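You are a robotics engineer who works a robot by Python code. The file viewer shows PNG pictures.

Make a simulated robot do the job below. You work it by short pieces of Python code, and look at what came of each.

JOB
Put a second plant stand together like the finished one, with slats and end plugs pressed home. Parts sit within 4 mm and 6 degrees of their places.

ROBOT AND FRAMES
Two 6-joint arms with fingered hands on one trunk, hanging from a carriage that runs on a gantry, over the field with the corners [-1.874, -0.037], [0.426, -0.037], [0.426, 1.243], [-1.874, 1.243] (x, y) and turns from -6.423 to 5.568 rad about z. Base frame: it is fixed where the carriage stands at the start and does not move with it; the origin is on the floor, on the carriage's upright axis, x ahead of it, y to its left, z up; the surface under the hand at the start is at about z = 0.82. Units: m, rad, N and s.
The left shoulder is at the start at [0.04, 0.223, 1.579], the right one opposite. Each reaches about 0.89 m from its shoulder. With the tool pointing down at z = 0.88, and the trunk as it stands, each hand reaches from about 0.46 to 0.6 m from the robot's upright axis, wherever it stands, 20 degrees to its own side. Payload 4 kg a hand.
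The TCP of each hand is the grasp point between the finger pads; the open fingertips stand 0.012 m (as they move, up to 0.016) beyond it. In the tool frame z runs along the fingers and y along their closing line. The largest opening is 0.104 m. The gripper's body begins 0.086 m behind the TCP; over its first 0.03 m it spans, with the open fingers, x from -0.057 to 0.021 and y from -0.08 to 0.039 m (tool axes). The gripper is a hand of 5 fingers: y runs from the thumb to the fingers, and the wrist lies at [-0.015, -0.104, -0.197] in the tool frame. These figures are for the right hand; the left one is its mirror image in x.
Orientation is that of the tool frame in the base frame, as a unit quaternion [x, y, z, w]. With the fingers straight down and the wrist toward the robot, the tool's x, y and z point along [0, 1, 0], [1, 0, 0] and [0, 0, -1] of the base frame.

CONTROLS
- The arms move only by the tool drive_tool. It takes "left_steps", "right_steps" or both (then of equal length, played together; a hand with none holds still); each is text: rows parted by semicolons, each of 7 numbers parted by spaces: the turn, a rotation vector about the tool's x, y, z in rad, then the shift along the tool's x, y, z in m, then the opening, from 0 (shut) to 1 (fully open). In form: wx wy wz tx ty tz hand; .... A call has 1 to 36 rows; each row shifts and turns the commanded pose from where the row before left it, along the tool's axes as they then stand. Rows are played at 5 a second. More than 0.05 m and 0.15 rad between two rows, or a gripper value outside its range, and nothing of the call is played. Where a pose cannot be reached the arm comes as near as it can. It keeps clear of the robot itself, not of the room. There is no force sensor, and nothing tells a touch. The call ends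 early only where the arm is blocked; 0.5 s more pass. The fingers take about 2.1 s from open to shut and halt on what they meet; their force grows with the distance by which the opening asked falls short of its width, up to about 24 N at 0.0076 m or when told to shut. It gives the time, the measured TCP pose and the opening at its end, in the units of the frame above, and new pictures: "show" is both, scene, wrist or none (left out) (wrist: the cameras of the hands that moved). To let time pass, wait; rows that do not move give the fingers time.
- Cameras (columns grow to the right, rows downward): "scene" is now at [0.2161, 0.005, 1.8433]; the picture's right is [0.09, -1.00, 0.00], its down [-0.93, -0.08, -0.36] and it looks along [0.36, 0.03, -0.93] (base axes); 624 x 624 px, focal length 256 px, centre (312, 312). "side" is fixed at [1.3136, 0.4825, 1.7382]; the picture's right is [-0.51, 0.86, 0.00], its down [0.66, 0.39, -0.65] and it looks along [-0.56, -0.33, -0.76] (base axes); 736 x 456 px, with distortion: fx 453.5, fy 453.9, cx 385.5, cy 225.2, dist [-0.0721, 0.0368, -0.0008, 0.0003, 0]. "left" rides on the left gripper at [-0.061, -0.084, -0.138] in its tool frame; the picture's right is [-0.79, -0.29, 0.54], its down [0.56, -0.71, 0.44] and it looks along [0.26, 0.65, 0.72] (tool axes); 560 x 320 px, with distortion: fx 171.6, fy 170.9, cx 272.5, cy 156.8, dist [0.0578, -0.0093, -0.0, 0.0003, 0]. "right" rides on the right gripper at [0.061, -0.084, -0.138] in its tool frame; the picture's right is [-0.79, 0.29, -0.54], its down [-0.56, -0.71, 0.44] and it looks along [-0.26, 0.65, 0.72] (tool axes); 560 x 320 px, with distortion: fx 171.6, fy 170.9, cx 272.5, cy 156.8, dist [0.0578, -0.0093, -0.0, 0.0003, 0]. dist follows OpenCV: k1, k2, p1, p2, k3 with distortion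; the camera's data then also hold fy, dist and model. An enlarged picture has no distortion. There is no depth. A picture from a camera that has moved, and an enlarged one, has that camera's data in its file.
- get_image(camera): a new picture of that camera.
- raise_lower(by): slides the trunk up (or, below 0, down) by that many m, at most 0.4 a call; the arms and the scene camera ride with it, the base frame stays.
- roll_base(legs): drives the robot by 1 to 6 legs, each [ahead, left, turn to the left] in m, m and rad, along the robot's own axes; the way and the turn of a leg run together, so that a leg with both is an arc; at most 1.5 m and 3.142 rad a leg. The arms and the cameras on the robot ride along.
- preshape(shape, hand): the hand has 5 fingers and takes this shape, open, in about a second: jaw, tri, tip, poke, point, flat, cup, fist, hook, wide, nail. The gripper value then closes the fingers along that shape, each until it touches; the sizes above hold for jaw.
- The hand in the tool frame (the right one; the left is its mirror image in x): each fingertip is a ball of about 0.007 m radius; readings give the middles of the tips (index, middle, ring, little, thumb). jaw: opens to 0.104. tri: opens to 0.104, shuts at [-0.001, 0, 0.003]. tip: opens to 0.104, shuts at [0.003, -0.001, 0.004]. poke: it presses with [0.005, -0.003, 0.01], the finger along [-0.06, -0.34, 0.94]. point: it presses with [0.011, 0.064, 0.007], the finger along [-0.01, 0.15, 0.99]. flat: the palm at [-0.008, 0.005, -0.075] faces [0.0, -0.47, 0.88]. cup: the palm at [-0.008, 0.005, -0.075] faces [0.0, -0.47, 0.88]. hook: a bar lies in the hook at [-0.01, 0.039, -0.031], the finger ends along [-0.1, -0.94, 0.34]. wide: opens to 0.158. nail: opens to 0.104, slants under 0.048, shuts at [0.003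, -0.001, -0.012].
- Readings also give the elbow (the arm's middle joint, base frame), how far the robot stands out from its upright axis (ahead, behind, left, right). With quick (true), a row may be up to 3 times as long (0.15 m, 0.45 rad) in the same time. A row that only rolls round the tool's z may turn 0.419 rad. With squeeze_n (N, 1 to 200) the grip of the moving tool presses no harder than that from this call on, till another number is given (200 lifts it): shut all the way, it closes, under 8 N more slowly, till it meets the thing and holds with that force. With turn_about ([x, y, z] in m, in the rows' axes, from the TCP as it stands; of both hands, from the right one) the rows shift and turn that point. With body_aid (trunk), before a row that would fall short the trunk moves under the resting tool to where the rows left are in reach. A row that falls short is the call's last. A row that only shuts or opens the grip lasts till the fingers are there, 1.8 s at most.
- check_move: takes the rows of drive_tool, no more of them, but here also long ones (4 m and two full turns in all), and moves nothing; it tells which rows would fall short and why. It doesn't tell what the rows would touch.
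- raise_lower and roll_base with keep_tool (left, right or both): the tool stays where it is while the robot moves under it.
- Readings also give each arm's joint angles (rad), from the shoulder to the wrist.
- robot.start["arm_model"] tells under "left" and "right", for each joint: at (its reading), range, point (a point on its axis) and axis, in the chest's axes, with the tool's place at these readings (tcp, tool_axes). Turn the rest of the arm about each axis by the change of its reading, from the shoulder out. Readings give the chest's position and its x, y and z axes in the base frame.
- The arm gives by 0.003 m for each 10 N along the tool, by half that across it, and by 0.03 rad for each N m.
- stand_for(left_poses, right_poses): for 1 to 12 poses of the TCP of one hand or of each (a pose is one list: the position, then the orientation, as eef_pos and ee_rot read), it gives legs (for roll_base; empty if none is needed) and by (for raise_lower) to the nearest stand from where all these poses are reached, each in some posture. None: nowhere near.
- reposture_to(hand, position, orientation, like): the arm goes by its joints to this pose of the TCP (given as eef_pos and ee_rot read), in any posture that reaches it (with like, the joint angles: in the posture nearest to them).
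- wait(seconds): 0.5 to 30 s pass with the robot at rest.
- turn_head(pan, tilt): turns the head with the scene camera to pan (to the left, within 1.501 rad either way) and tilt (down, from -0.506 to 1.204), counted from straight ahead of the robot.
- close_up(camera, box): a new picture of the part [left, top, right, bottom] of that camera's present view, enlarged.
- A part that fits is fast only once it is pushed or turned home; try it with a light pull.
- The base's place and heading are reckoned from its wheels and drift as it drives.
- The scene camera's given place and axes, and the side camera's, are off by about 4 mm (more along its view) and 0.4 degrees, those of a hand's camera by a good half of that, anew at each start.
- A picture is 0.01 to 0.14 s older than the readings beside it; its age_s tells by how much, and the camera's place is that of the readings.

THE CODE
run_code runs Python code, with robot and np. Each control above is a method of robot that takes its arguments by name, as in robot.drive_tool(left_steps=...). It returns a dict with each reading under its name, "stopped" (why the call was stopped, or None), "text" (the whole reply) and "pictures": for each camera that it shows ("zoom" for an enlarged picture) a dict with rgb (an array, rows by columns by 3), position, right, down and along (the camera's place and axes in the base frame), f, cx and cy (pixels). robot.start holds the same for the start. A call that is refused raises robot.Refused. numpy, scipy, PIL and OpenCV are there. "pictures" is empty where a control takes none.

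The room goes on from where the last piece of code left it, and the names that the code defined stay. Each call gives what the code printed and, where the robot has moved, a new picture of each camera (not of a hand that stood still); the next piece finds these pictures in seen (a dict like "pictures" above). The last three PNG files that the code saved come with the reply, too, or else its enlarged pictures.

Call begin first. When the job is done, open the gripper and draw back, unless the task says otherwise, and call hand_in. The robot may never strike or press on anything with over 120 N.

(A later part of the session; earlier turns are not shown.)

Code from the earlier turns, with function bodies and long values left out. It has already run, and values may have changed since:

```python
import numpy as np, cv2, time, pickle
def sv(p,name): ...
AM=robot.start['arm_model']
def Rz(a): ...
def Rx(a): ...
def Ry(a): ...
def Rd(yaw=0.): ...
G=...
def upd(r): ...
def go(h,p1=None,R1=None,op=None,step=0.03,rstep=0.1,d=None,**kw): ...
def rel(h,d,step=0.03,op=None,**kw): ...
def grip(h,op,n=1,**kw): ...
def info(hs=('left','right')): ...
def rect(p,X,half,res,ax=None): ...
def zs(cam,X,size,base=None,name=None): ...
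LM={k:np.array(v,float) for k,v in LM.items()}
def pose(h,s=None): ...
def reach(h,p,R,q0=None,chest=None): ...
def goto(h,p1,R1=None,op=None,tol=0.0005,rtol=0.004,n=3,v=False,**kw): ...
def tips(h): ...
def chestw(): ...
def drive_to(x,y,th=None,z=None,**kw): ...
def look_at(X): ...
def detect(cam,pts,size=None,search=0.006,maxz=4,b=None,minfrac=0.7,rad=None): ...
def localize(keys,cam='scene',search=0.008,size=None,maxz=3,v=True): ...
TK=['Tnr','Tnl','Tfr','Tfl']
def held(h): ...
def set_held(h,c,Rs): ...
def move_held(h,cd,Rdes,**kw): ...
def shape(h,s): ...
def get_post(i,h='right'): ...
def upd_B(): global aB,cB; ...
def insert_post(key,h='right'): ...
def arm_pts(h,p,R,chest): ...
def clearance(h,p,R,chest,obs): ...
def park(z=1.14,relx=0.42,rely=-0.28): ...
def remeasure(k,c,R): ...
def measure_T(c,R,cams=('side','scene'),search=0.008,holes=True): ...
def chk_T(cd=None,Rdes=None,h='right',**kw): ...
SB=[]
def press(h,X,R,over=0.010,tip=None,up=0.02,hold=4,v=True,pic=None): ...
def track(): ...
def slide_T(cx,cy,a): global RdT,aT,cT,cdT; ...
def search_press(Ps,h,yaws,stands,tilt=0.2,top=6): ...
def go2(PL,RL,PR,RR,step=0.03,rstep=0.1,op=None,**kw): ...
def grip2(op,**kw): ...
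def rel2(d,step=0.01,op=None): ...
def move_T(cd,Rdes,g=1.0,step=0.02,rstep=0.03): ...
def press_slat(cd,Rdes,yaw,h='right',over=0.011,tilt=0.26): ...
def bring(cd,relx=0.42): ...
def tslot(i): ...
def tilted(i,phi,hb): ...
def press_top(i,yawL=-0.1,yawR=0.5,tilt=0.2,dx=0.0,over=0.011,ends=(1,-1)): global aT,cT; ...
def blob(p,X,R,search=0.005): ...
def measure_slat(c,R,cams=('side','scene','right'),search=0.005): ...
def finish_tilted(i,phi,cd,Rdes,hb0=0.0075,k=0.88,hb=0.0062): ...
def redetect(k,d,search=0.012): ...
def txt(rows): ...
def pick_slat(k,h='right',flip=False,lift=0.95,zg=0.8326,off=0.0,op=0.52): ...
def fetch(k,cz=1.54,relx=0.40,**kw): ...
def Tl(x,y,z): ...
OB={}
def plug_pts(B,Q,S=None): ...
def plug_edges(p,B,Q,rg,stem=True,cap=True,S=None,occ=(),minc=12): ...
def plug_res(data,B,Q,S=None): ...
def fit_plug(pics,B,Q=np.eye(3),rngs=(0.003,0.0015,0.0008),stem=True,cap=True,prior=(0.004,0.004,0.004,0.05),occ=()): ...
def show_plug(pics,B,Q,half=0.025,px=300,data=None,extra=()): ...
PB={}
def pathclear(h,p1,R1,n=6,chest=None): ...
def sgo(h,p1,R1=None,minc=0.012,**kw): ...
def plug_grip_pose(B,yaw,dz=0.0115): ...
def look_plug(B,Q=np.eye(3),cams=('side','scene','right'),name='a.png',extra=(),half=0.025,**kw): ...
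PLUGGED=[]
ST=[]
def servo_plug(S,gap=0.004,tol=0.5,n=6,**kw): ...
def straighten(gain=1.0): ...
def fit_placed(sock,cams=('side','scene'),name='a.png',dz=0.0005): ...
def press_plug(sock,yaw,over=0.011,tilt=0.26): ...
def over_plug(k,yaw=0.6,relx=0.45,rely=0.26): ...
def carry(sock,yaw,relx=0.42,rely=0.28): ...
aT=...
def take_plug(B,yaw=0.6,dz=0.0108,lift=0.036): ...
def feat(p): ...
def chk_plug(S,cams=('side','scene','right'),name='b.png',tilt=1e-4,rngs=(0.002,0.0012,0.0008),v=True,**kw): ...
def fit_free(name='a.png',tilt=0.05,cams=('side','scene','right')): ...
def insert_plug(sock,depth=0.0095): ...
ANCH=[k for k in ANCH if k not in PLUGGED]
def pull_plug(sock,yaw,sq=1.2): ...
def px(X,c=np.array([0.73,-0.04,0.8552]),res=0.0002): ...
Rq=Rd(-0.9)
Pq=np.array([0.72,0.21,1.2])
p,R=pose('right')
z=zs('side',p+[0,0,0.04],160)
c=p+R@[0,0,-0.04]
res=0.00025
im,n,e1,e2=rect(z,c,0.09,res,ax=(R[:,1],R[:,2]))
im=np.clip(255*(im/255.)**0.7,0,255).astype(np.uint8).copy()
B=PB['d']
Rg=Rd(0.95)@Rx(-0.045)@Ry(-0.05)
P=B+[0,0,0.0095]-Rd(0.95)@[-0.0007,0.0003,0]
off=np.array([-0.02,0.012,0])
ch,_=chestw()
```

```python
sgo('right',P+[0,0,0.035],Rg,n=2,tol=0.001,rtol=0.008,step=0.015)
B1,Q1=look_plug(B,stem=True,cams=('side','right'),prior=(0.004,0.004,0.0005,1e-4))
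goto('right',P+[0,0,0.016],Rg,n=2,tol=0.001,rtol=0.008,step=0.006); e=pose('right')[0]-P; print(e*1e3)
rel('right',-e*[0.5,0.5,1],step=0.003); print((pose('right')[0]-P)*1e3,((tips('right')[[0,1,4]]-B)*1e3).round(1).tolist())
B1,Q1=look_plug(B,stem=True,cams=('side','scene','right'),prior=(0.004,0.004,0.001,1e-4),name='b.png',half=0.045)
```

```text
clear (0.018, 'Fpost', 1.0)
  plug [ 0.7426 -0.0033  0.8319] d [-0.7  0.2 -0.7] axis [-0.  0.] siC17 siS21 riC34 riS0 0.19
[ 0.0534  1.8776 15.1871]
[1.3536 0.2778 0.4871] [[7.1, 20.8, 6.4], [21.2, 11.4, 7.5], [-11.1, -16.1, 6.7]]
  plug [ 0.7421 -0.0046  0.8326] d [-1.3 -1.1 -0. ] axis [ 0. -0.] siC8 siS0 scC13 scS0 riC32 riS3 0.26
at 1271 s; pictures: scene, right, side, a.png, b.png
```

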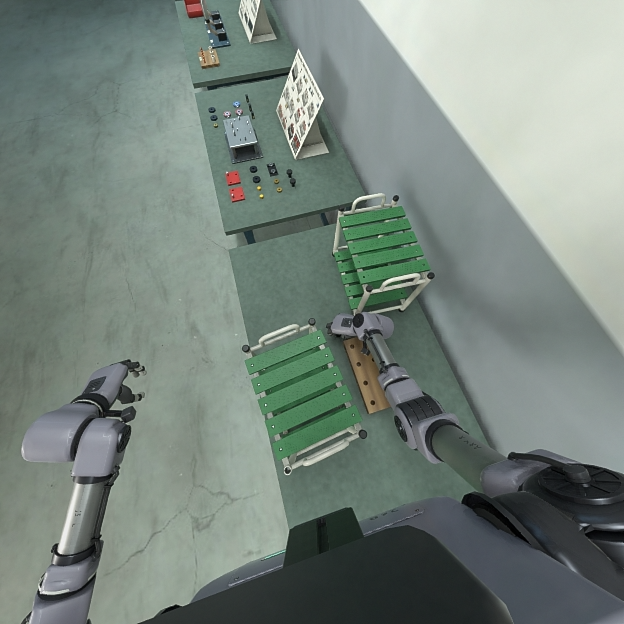

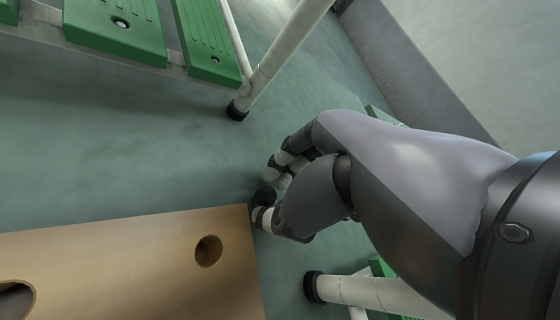

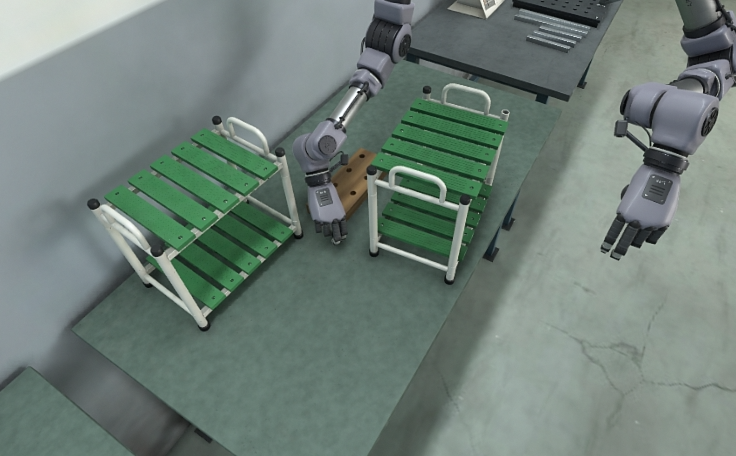

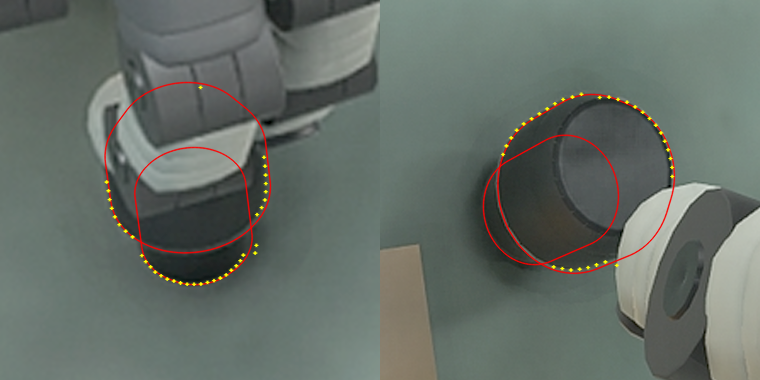

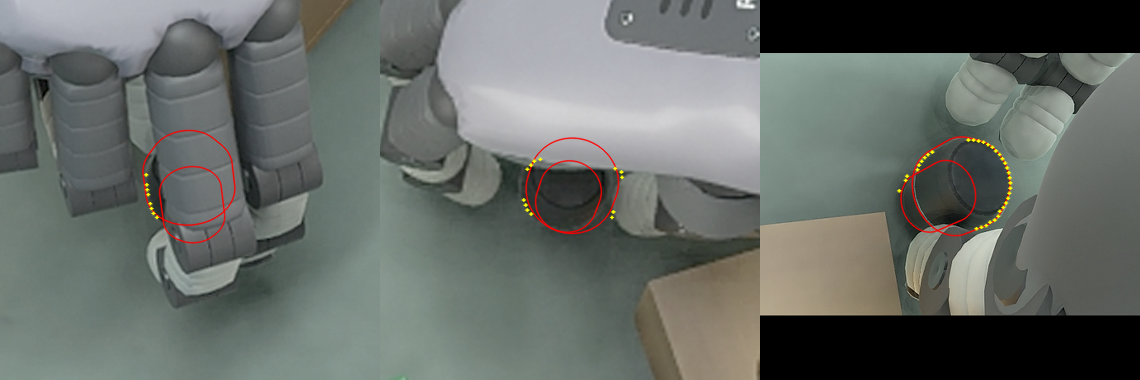

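```python
rel('right',[-0.0014,-0.0014,-0.0012]); print((pose('right')[0]-P)*1e3)
grip('right',0,squeeze_n=6); grip('right',0); grip('right',0,squeeze_n=10)
print('open',G.s['right_opening'],((tips('right')[[0,1,4]]-B)*1e3).round(1).tolist())
if 0.011<G.s['right_opening']<0.021:
    set_held('right',B,np.eye(3)); rel('right',[0,0,0.012],step=0.004); rel('right',[0,0.003,0.03],step=0.008)
    fit_free('a.png'); print(G.s['right_opening'])
```

```text
[-1.4463 -0.3227 -0.9129]
open 0.0132 [[2.0, 16.5, 5.6], [13.8, 5.4, 5.7], [-10.3, -11.5, 4.9]]
  free [0.5 1.5 1.6] axis [-2.2  3. ] w [ 1.1 -1.7] siC8 siS6 scC17 scS0 riC11 riS11 0.08
0.0121
at 1276 s; pictures: scene, right, side, a.png
```

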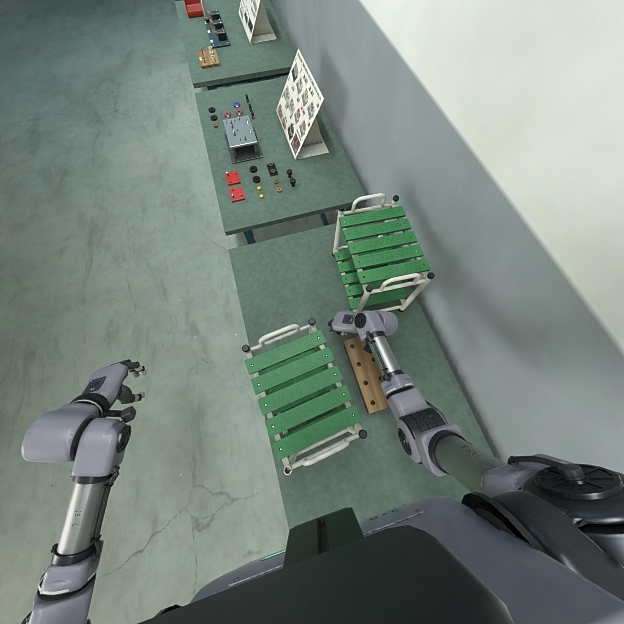

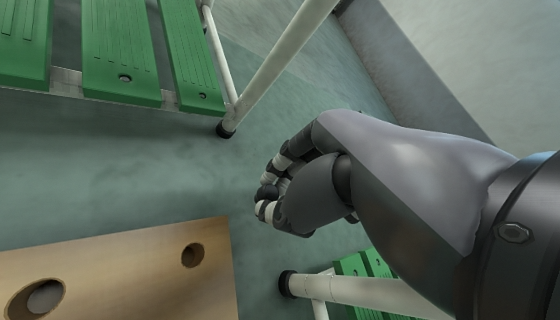

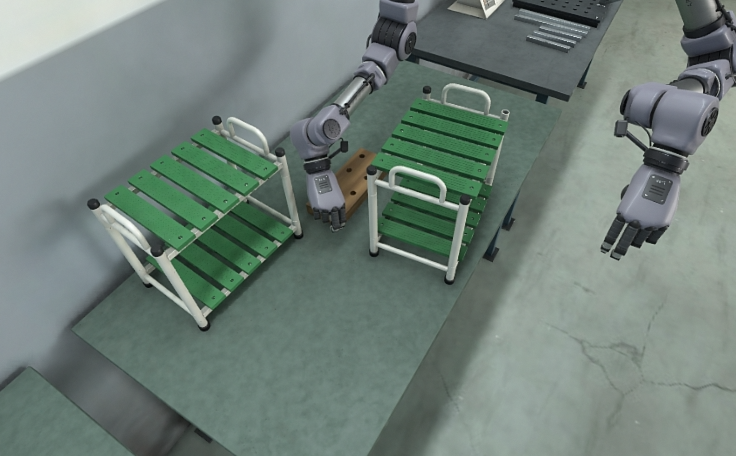

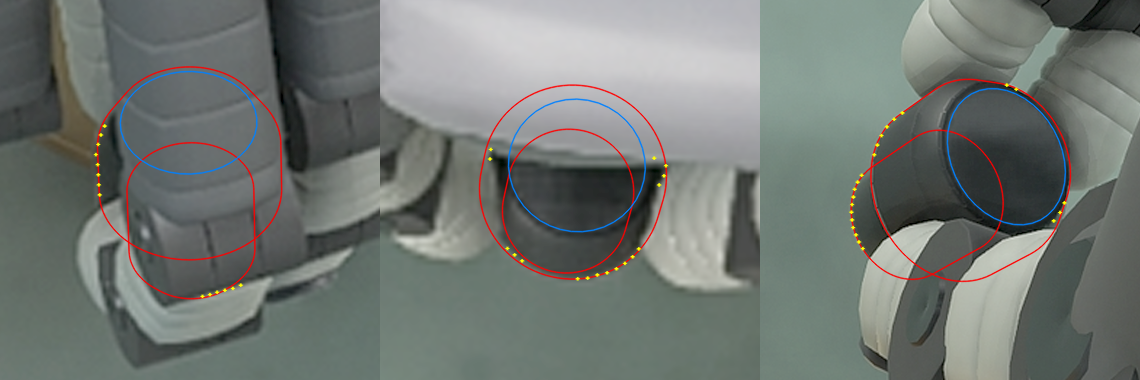

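```python
p,R=pose('right'); sgo('right',p+off+[0,0,0.02],R,n=1,step=0.015)
p,R=pose('right'); sgo('right',[p[0],p[1],1.125],R,n=1,step=0.025); print('open',G.s['right_opening'])
ch,_=chestw(); upd(robot.raise_lower(by=1.62-ch[2])); ch,_=chestw()
S=LM['Tnl']
drive_to(0.1,0.35,0); ch,_=chestw()
go('right',[ch[0]+0.43,ch[1]-0.30,1.2],Rd(-0.25)@Rx(-0.045),rstep=0.1)
drive_to(S[0]-0.43,S[1]+0.33,0); look_at(S+[0.08,-0.05,0]); print('open',G.s['right_opening'])
localize(['Tnl']+ST,maxz=2)
Bh,Qh=held('right'); move_held('right',S+[0,0.035,0.05],Qh,step=0.02)
fit_free('a.png'); straighten(1.0); fit_free('b.png'); info('right')
```

```text
clear (0.023, 'Fpost', 0.17)
open 0.0127
open 0.0119
localize ['sT0R', 'sT1L', 'sT1R', 'sT2L', 'sT2R', 'sT3L', 'sT3R', 'sT4L', 'sT4R'] shift mm [ 0.7 -0.3] rot 0.0001 res max 0.16 off [-0.0009  0.0007  0.0002]
  free [-1.3  1.6 -1.6] axis [-1.7 -0.6] w [-0.6  0.2] siC12 siS25 scC19 scS7 riC12 riS10 0.08
  free [ 0.6 -0.4  1.3] axis [-0.4  0.3] w [0.2 0.5] siC11 siS24 scC14 scS5 riC11 riS12 0.07
right [0.3929 0.304  1.157 ] ypr [-14.36  -0.95  -1.02] open 0.0126 tri q [-0.14 -0.02  0.    2.03 -0.19 -1.25  0.24]
base [-0.0379, 0.6024, 0.002] chest [-0.0336, 0.5984, 1.6208] head [-0.641, 0.991] t 1291.1
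at 1291 s; pictures: scene, right, left, side, a.png, b.png
```

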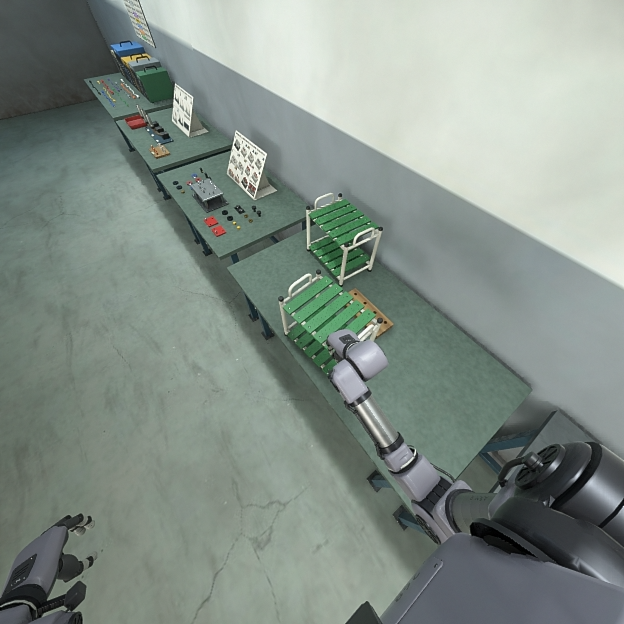

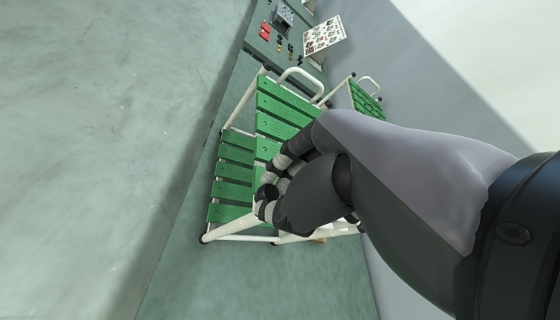

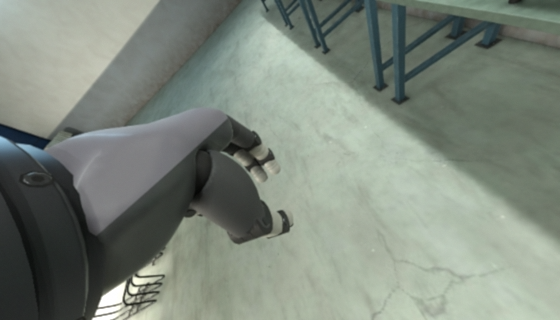

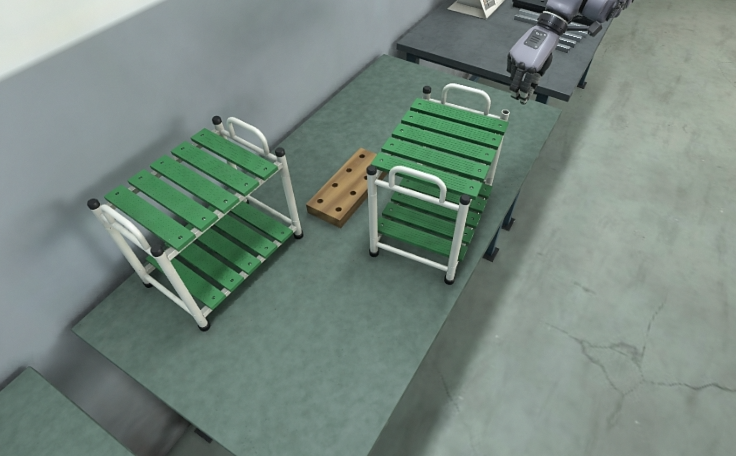

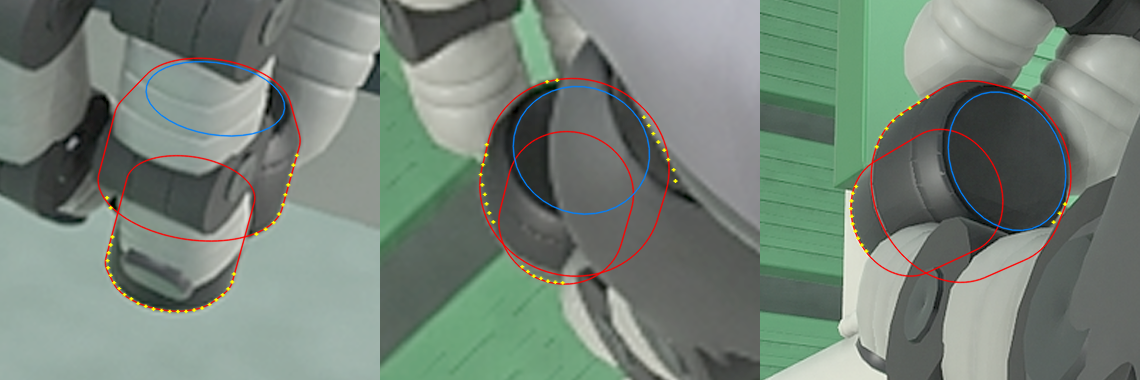

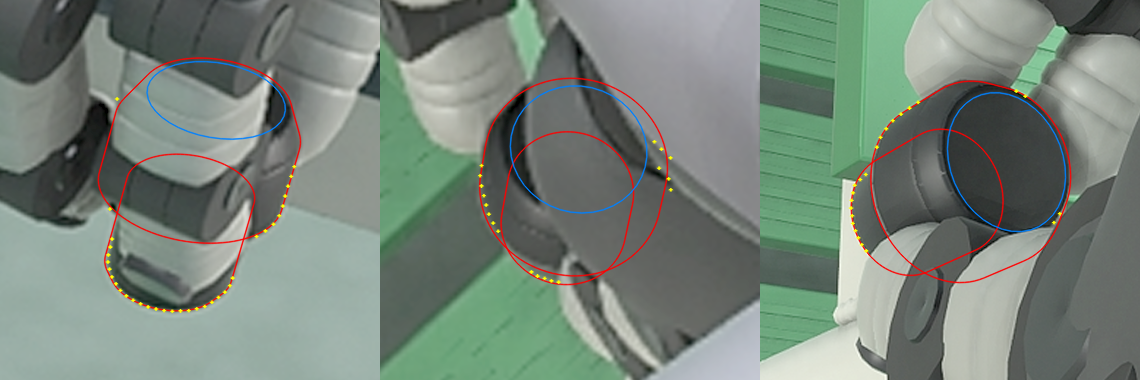

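```python
Bh,Qh=held('right'); move_held('right',S+[0,0,0.045],Qh,step=0.015); move_held('right',S+[0,0,0.012+0.016],Qh,step=0.015); chk_plug(S,name='a.png',rngs=(0.003,0.002,0.0012,0.0008))
print(servo_plug(S,gap=0.009,n=3,tol=0.6,name=None))
print(servo_plug(S,gap=0.003,n=4,tol=0.45))
zs('side',S+[0,-0.03,0.04],130,name='c.png');
```

```text
tip [ 0.2 -0.7 15.8] axis [-0.4  0.3] jump [-0.2 -0.2 -0.2] siC9 siS24 scC10 scS0 riC11 riS3 0.08 open 0.0126
  tip [ 0.7 -0.5  9.9] axis [-0.4  0.3] jump [ 0.6  1.6 -1. ] siC11 siS11 scC9 scS0 riC10 riS1 0.08 open 0.0122
  tip [ 0.3 -0.1  8.8] axis [-0.5  0.2] jump [-0.2 -1.6  0.8] siC9 siS11 scC9 scS0 riC11 riS0 0.18 open 0.0122
True
  tip [0.6 1.  3.2] axis [-0.5  0.2] jump [-0.3 -1.  -0.6] siC9 siS2 scC11 scS0 riC11 riS0 0.12 open 0.0122
  tip [0.  0.  3.1] axis [-0.7  0.3] jump [ 1.2  1.3 -0.9] siC11 siS3 scC7 scS0 riC11 riS0 0.07 open 0.0122
True
at 1295 s; pictures: scene, right, side, a.png, b.png, c.png
```

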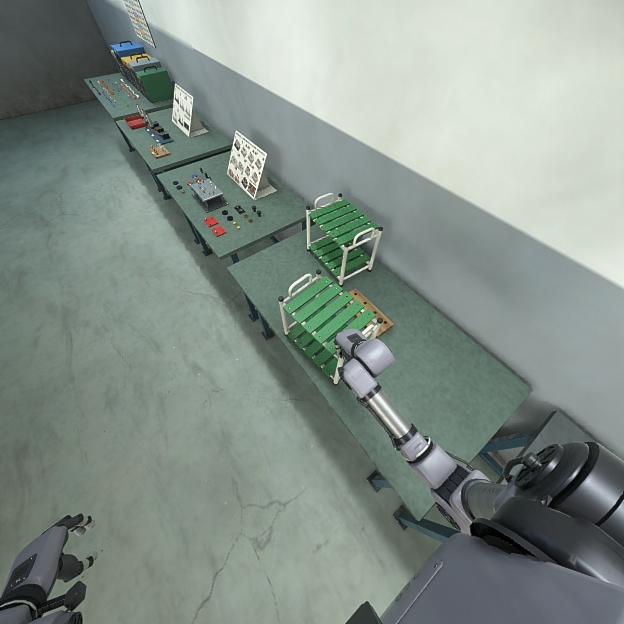

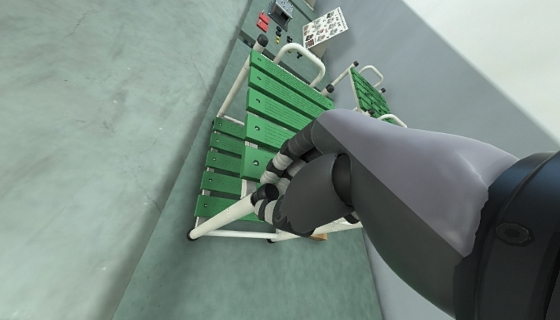

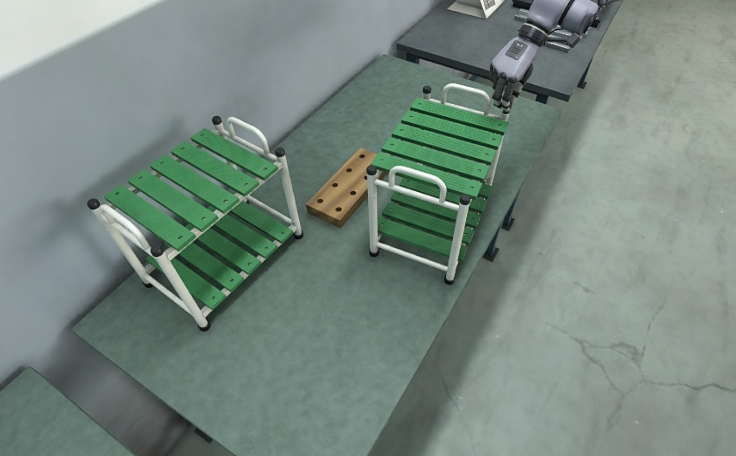

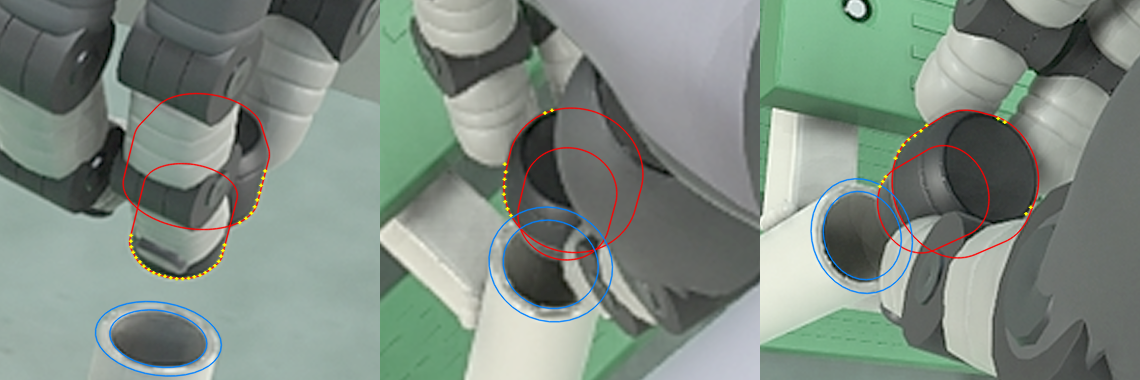

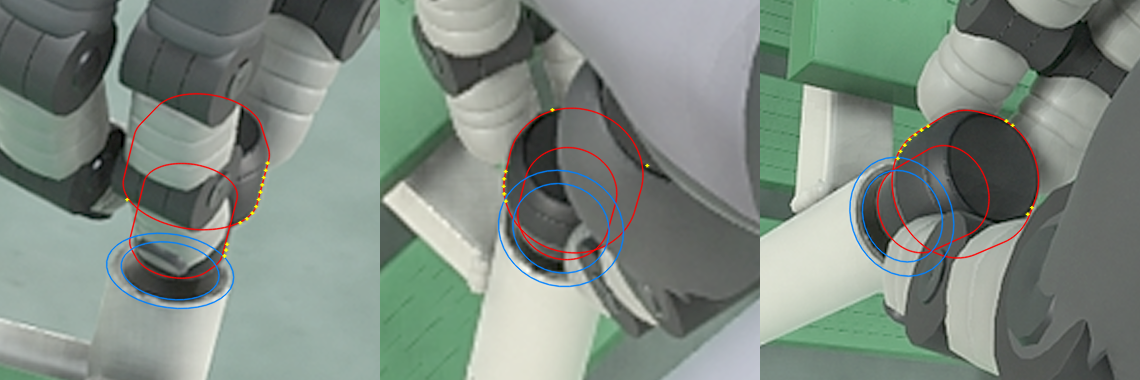

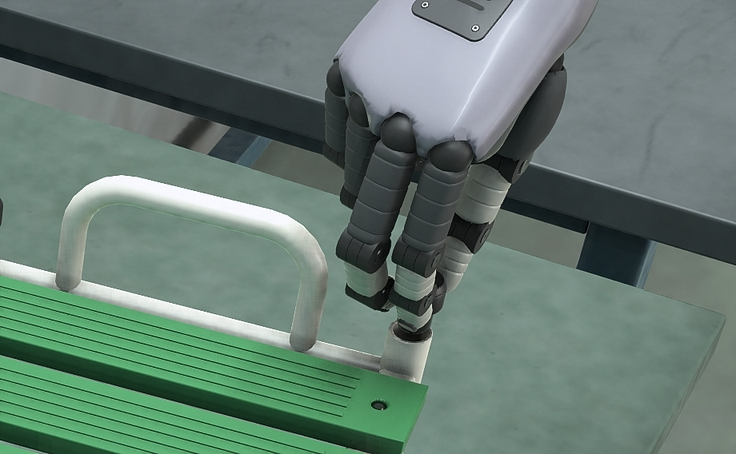

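```python
ok=insert_plug('Tnl',depth=0.009); print(ok)
```

```text
tip [-0.1 -0.6 -4. ] axis [-0.4  0.1] jump [-0.8 -0.7  0.7] siC11 scC9 riC10 0.06 open 0.0118
  tip [-0.2 -0.3 -8.9] axis [-0.5  0.2] jump [-0.1  0.   1.3] siC8 scC20 riC11 0.14 open 0.0129
Tnl plug offset [-0.14  0.13  0.24] siC60 scC60 0.14
True
at 1301 s; pictures: scene, right, side, a.png, b.png
```

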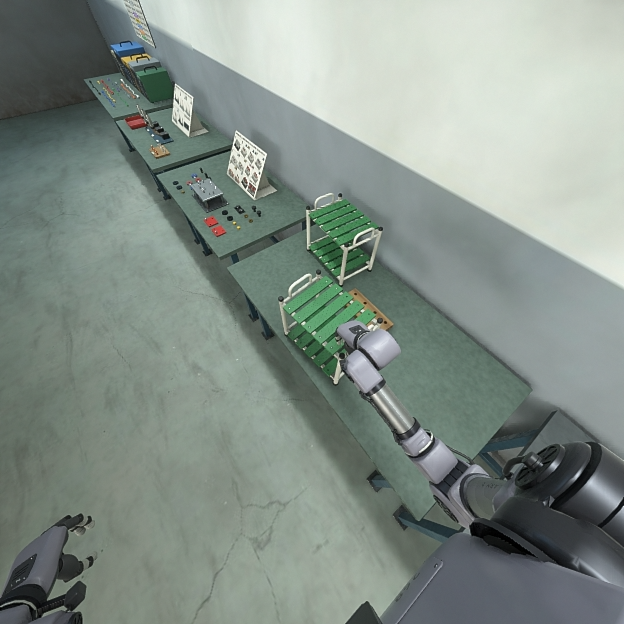

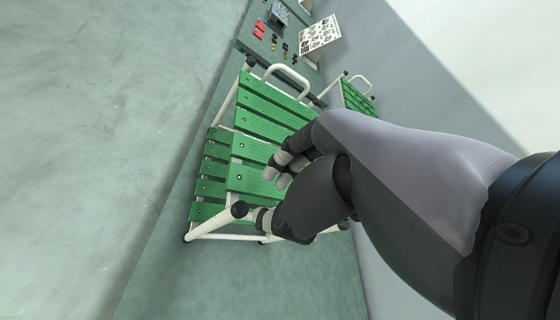

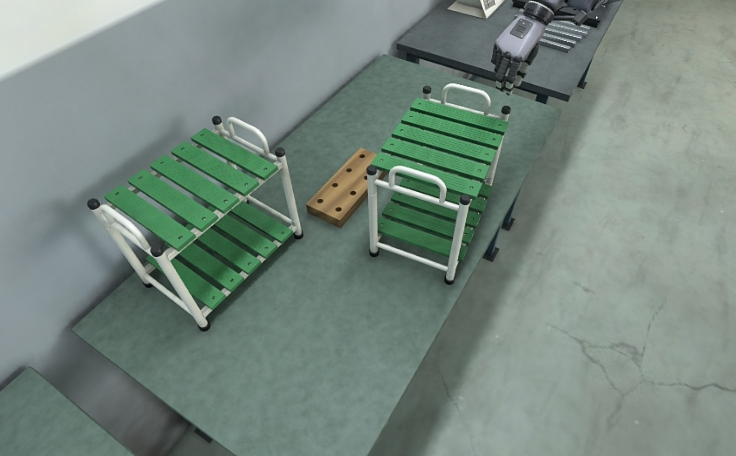

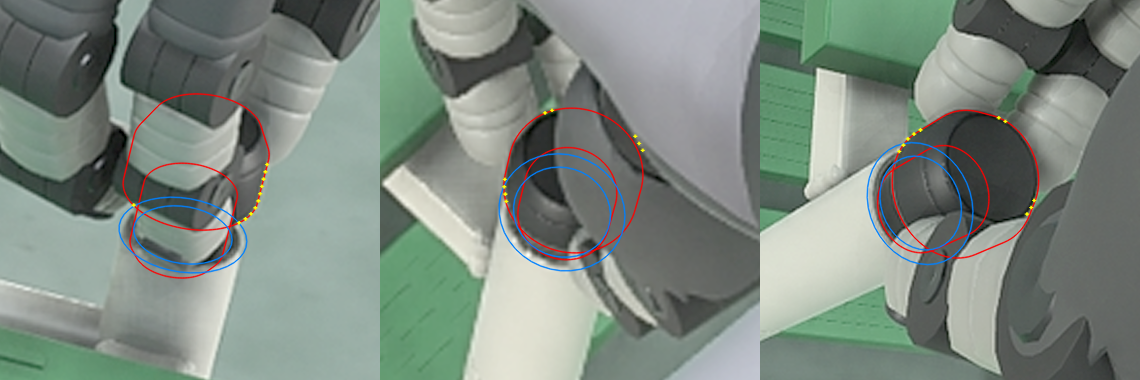

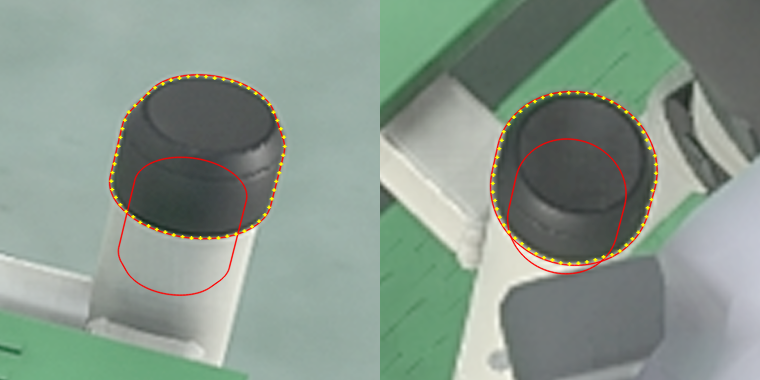

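```python
ANCH=[k for k in ANCH if k not in PLUGGED]
rel('right',[0,0,0.02])
press_plug('Tnl',0.55); pull_plug('Tnl',0.45); info('right')
```

```text
press dev [ 4.   1.6 -2.1] F~30 tip [0.0054, -0.0025, 0.0026] []
Tnl plug offset [ 0.09 -0.03  0.29] siC60 scC60 0.16
open 0.0123 [[7.6, 12.9, 4.1], [15.4, -2.1, 5.1], [-16.8, -6.9, 3.3]]
rose 5.799999999999805 open 0.0118
right [0.3929 0.2698 1.1751] ypr [25.84 -2.61  0.15] open 0.0294 tri q [-0.18  0.52  0.    2.08  0.67 -1.15 -0.21]
base [-0.0379, 0.6024, 0.002] chest [-0.0335, 0.5985, 1.6207] head [-0.641, 0.991] t 1324.6
at 1325 s; pictures: scene, right, side, a.png, b.png
```

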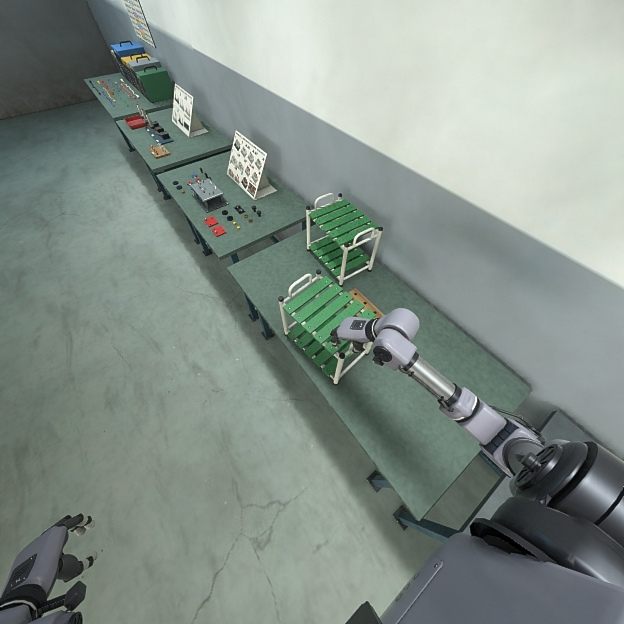

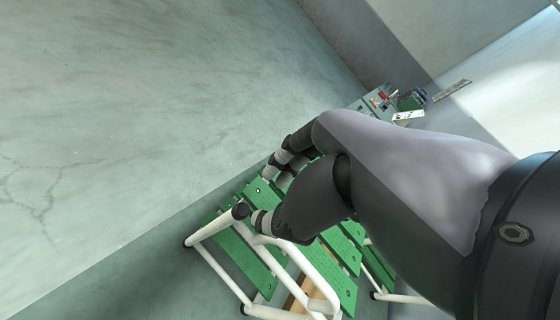

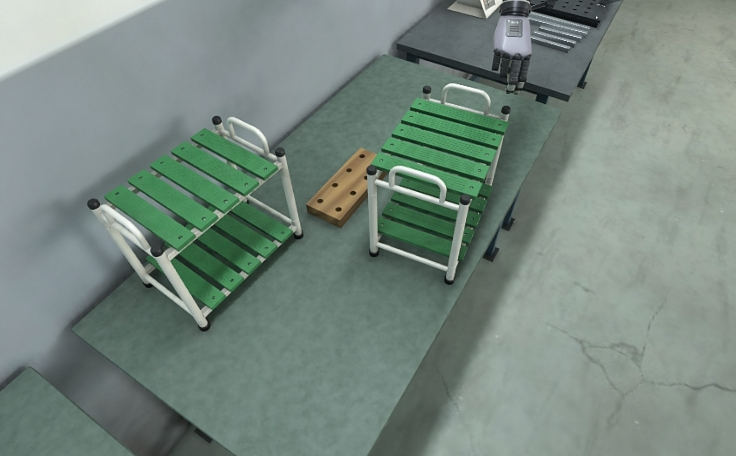

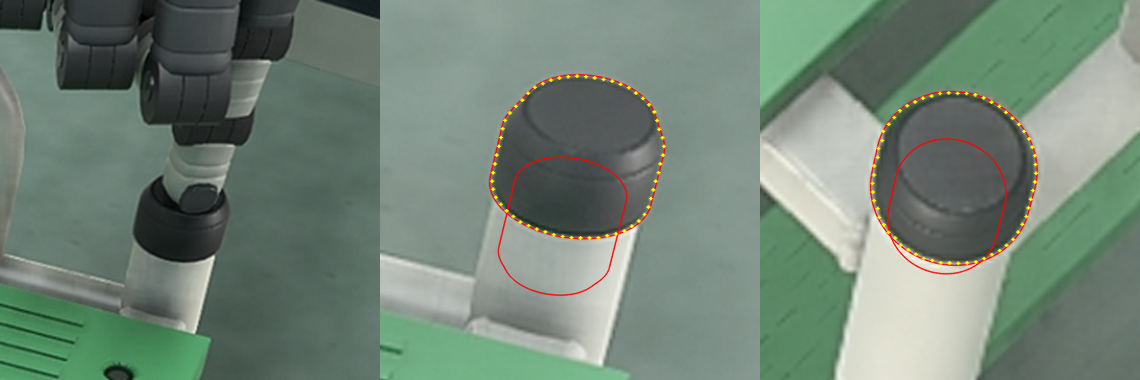

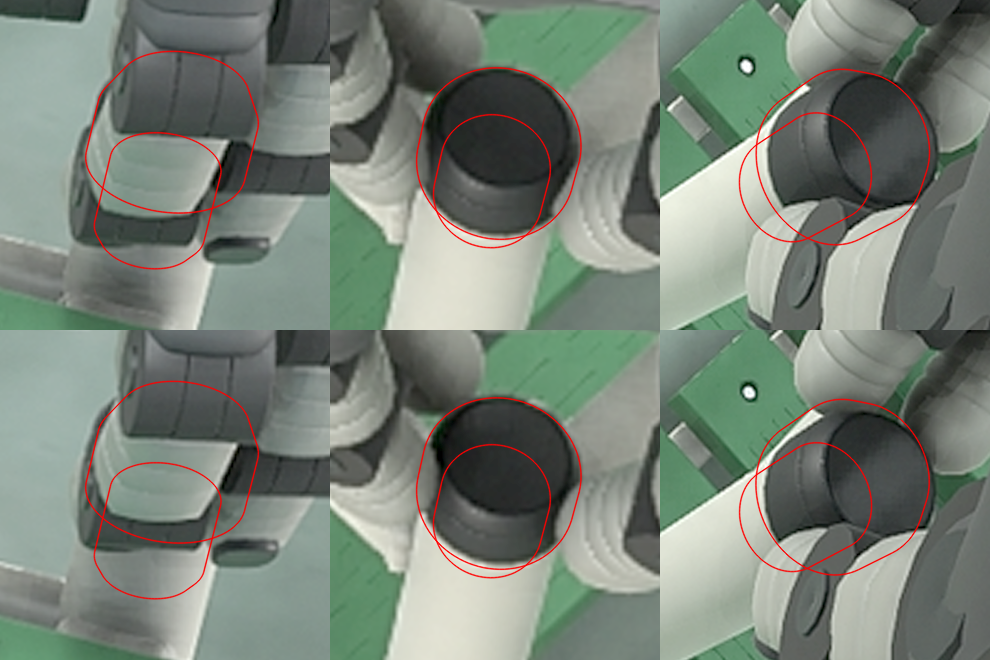

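```python
cd,Rdes=tslot(1); pic=[]
p,R=pose('right'); go('right',[p[0],p[1],1.2]); ch,_=chestw(); go('right',[ch[0]+0.43,ch[1]-0.35,1.2],Rd(aT))
drive_to(cd[0]-0.45,cd[1]+0.35,0); look_at(cd); localize(ST,maxz=1)
shape('right','poke'); G.op['right']=0.0; grip('right',0.0,squeeze_n=200)
for s,yw in ((1,0),(-1,0.1)):
    X=cd+Rdes@[s*0.088,0,-0.0005]; R=Rd(aT+yw)@Rx(-0.2)
    go('right',X+[0,0,0.07],R,rstep=0.12); press('right',X,R,over=0.011,pic=pic); rel('right',[0,0,0.04])
sv(np.hstack(pic),'a.png')
ch,_=chestw(); p,R=pose('right'); go('right',[p[0],p[1],1.2]); go('right',[ch[0]+0.42,ch[1]-0.32,1.22],Rd(0),rstep=0.12)
drive_to(-0.2,0.5,0); shape('right','jaw'); shape('left','jaw'); grip('right',1.0); grip('left',1.0); look_at([0.7,0.05,0.95]); info()
```

```text
localize ['sT0L', 'sT1L', 'sT2L', 'sT3L'] shift mm [-0.2  0.5] rot -0.0004 res max 0.13 off [-0.0012  0.0015 -0.0001]
  press dev [ 3.1 -0.3 -1.1] F~33 tip [0.0054, -0.002, 0.0024] []
  press dev [ 3.1 -1.  -0.9] F~34 tip [0.0059, -0.0034, 0.0021] []
left [0.1992 0.8792 1.2142] ypr [-0.01  0.16  0.16] open 0.1029 jaw q [-0.32  0.7   0.    2.22  0.4  -1.17  0.44]
right [0.219  0.1812 1.2197] ypr [-0.33  0.16  0.32] open 0.0965 jaw q [-0.13  0.28  0.    2.22  0.2  -1.44  0.18]
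base [-0.2007, 0.5, -0.0] chest [-0.1989, 0.4991, 1.6191] head [-0.461, 0.82] t 1355.0
at 1355 s; pictures: scene, right, left, side, a.png
```

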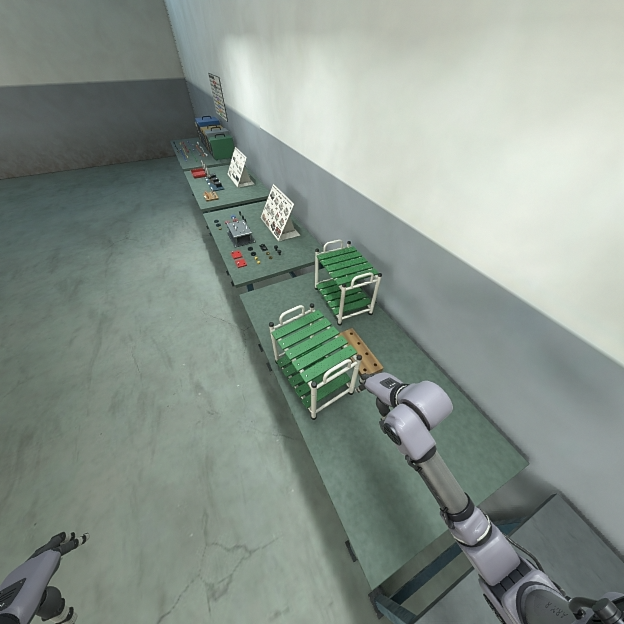

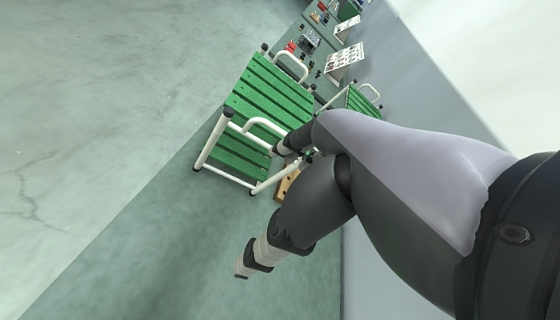

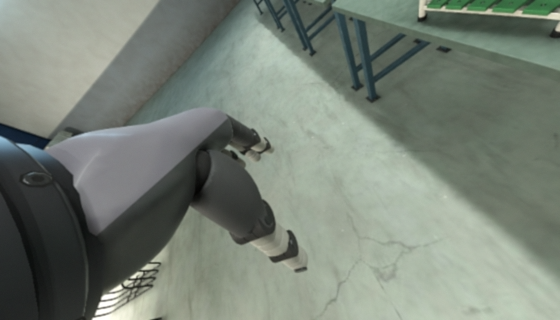

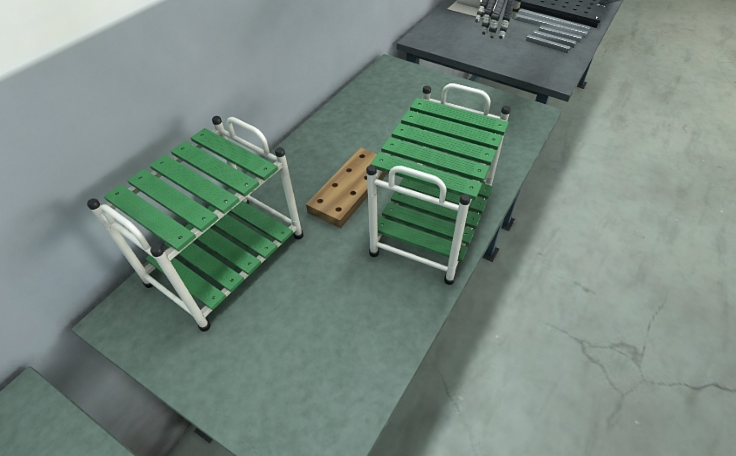

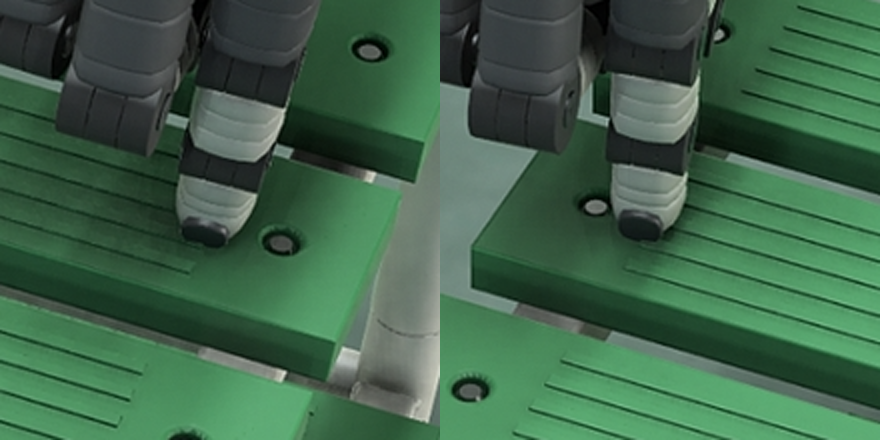

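```python
ch,_=chestw(); go('right',[ch[0]+0.38,ch[1]-0.42,1.22],Rd(0)); grip('right',1.0)
upd(robot.wait(seconds=3))
localize(ST+SB,maxz=2)
for k in TK: fit_placed(k,name=None)
for cam in ('side','scene'):
    D=detect(cam,{k:LM[k] for k in ST+SB},search=0.005,minfrac=0.5,rad=0.0036,maxz=6)
    print(cam,{k:round(float(np.linalg.norm(D[k]['X']-LM[k])*1e3),1) for k in sorted(D)})
zs('side',[0.6,0.2,0.99],330,name='a.png'); zs('side',[0.93,-0.19,0.99],370,name='b.png'); zs('scene',[0.68,0.08,0.97],210,name='c.png');
```

```text
localize ['sT0L', 'sT0R', 'sT1L', 'sT1R', 'sT2L', 'sT2R', 'sT3L', 'sT3R', 'sT4L', 'sT4R', 'sB1L', 'sB3L', 'sB4L'] shift mm [-0.  -0.3] rot -0.0004 res max 0.68 off [-0.0013  0.0014 -0.0005]
Tnr plug offset [-0.05 -0.02  0.33] siC60 scC60 0.12
Tnl plug offset [ 0.21 -0.04  0.4 ] siC60 scC46 0.11
Tfr plug offset [-0.32 -0.19  0.73] siC53 scC60 0.10
Tfl plug offset [-0.14 -0.26  0.64] siC48 scC60 0.13
side {'sB0L': 0.1, 'sB1L': 0.0, 'sB1R': 0.2, 'sB2L': 0.0, 'sB2R': 0.1, 'sB3L': 0.1, 'sB3R': 0.3, 'sB4R': 0.4, 'sT0L': 0.6, 'sT0R': 0.5, 'sT1L': 0.5, 'sT1R': 0.4, 'sT2L': 0.4, 'sT2R': 0.3, 'sT3L': 0.5, 'sT3R': 0.2, 'sT4L': 0.3, 'sT4R': 0.2}
scene {'sB0L': 0.7, 'sB0R': 0.2, 'sB1L': 0.7, 'sB2L': 0.3, 'sB3L': 0.4, 'sB4L': 0.5, 'sT0L': 0.2, 'sT0R': 0.2, 'sT1L': 0.1, 'sT1R': 0.2, 'sT2L': 0.1, 'sT2R': 0.2, 'sT3L': 0.2, 'sT3R': 0.1, 'sT4L': 0.1, 'sT4R': 0.0}
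at 1371 s; pictures: scene, right, side, a.png, b.png, c.png
```

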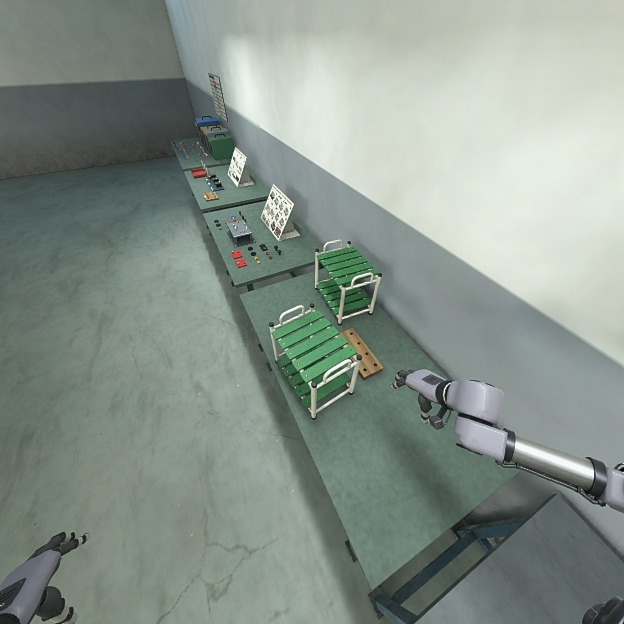

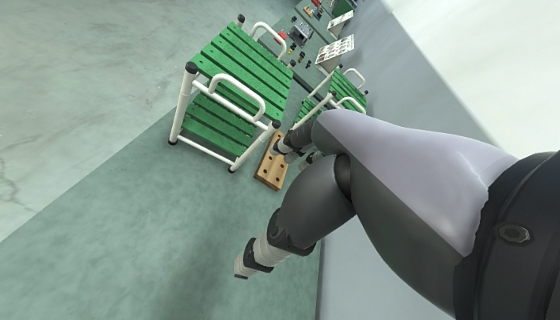

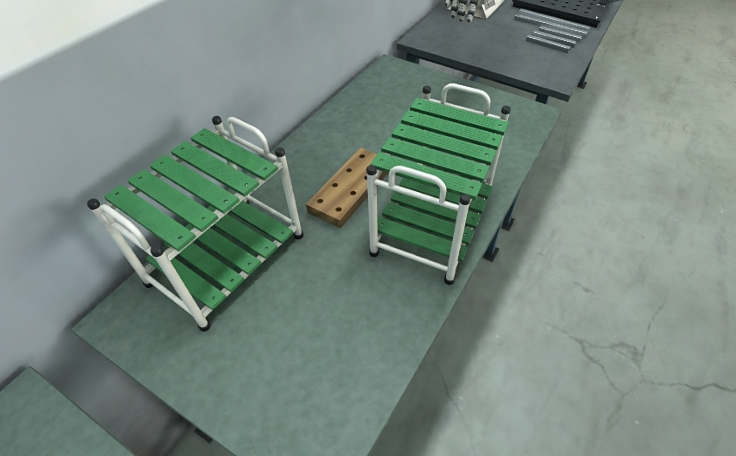

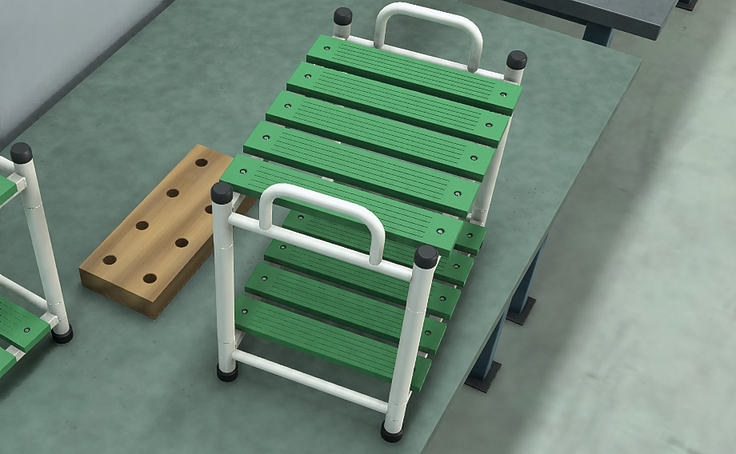

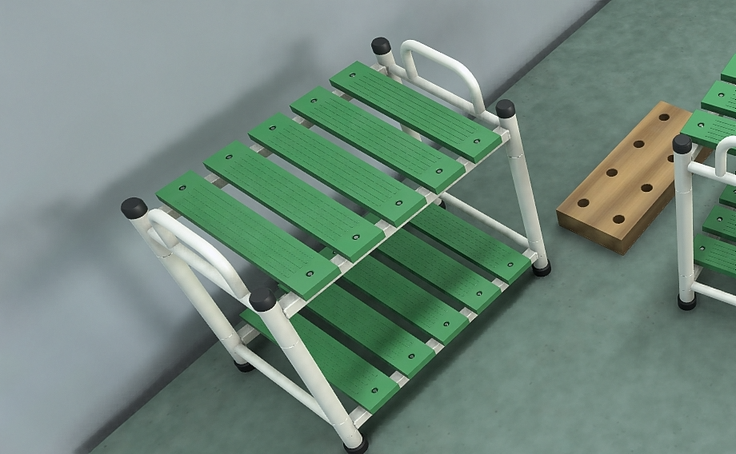

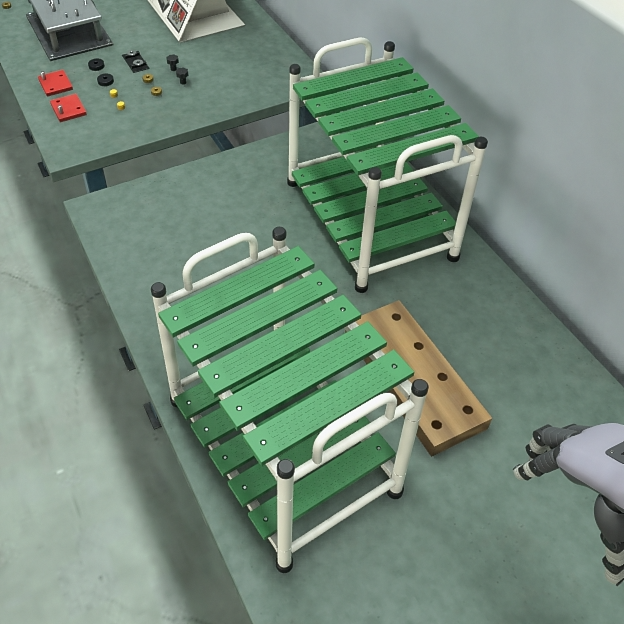

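Request:
hand_in()

```text
Handed in.
```

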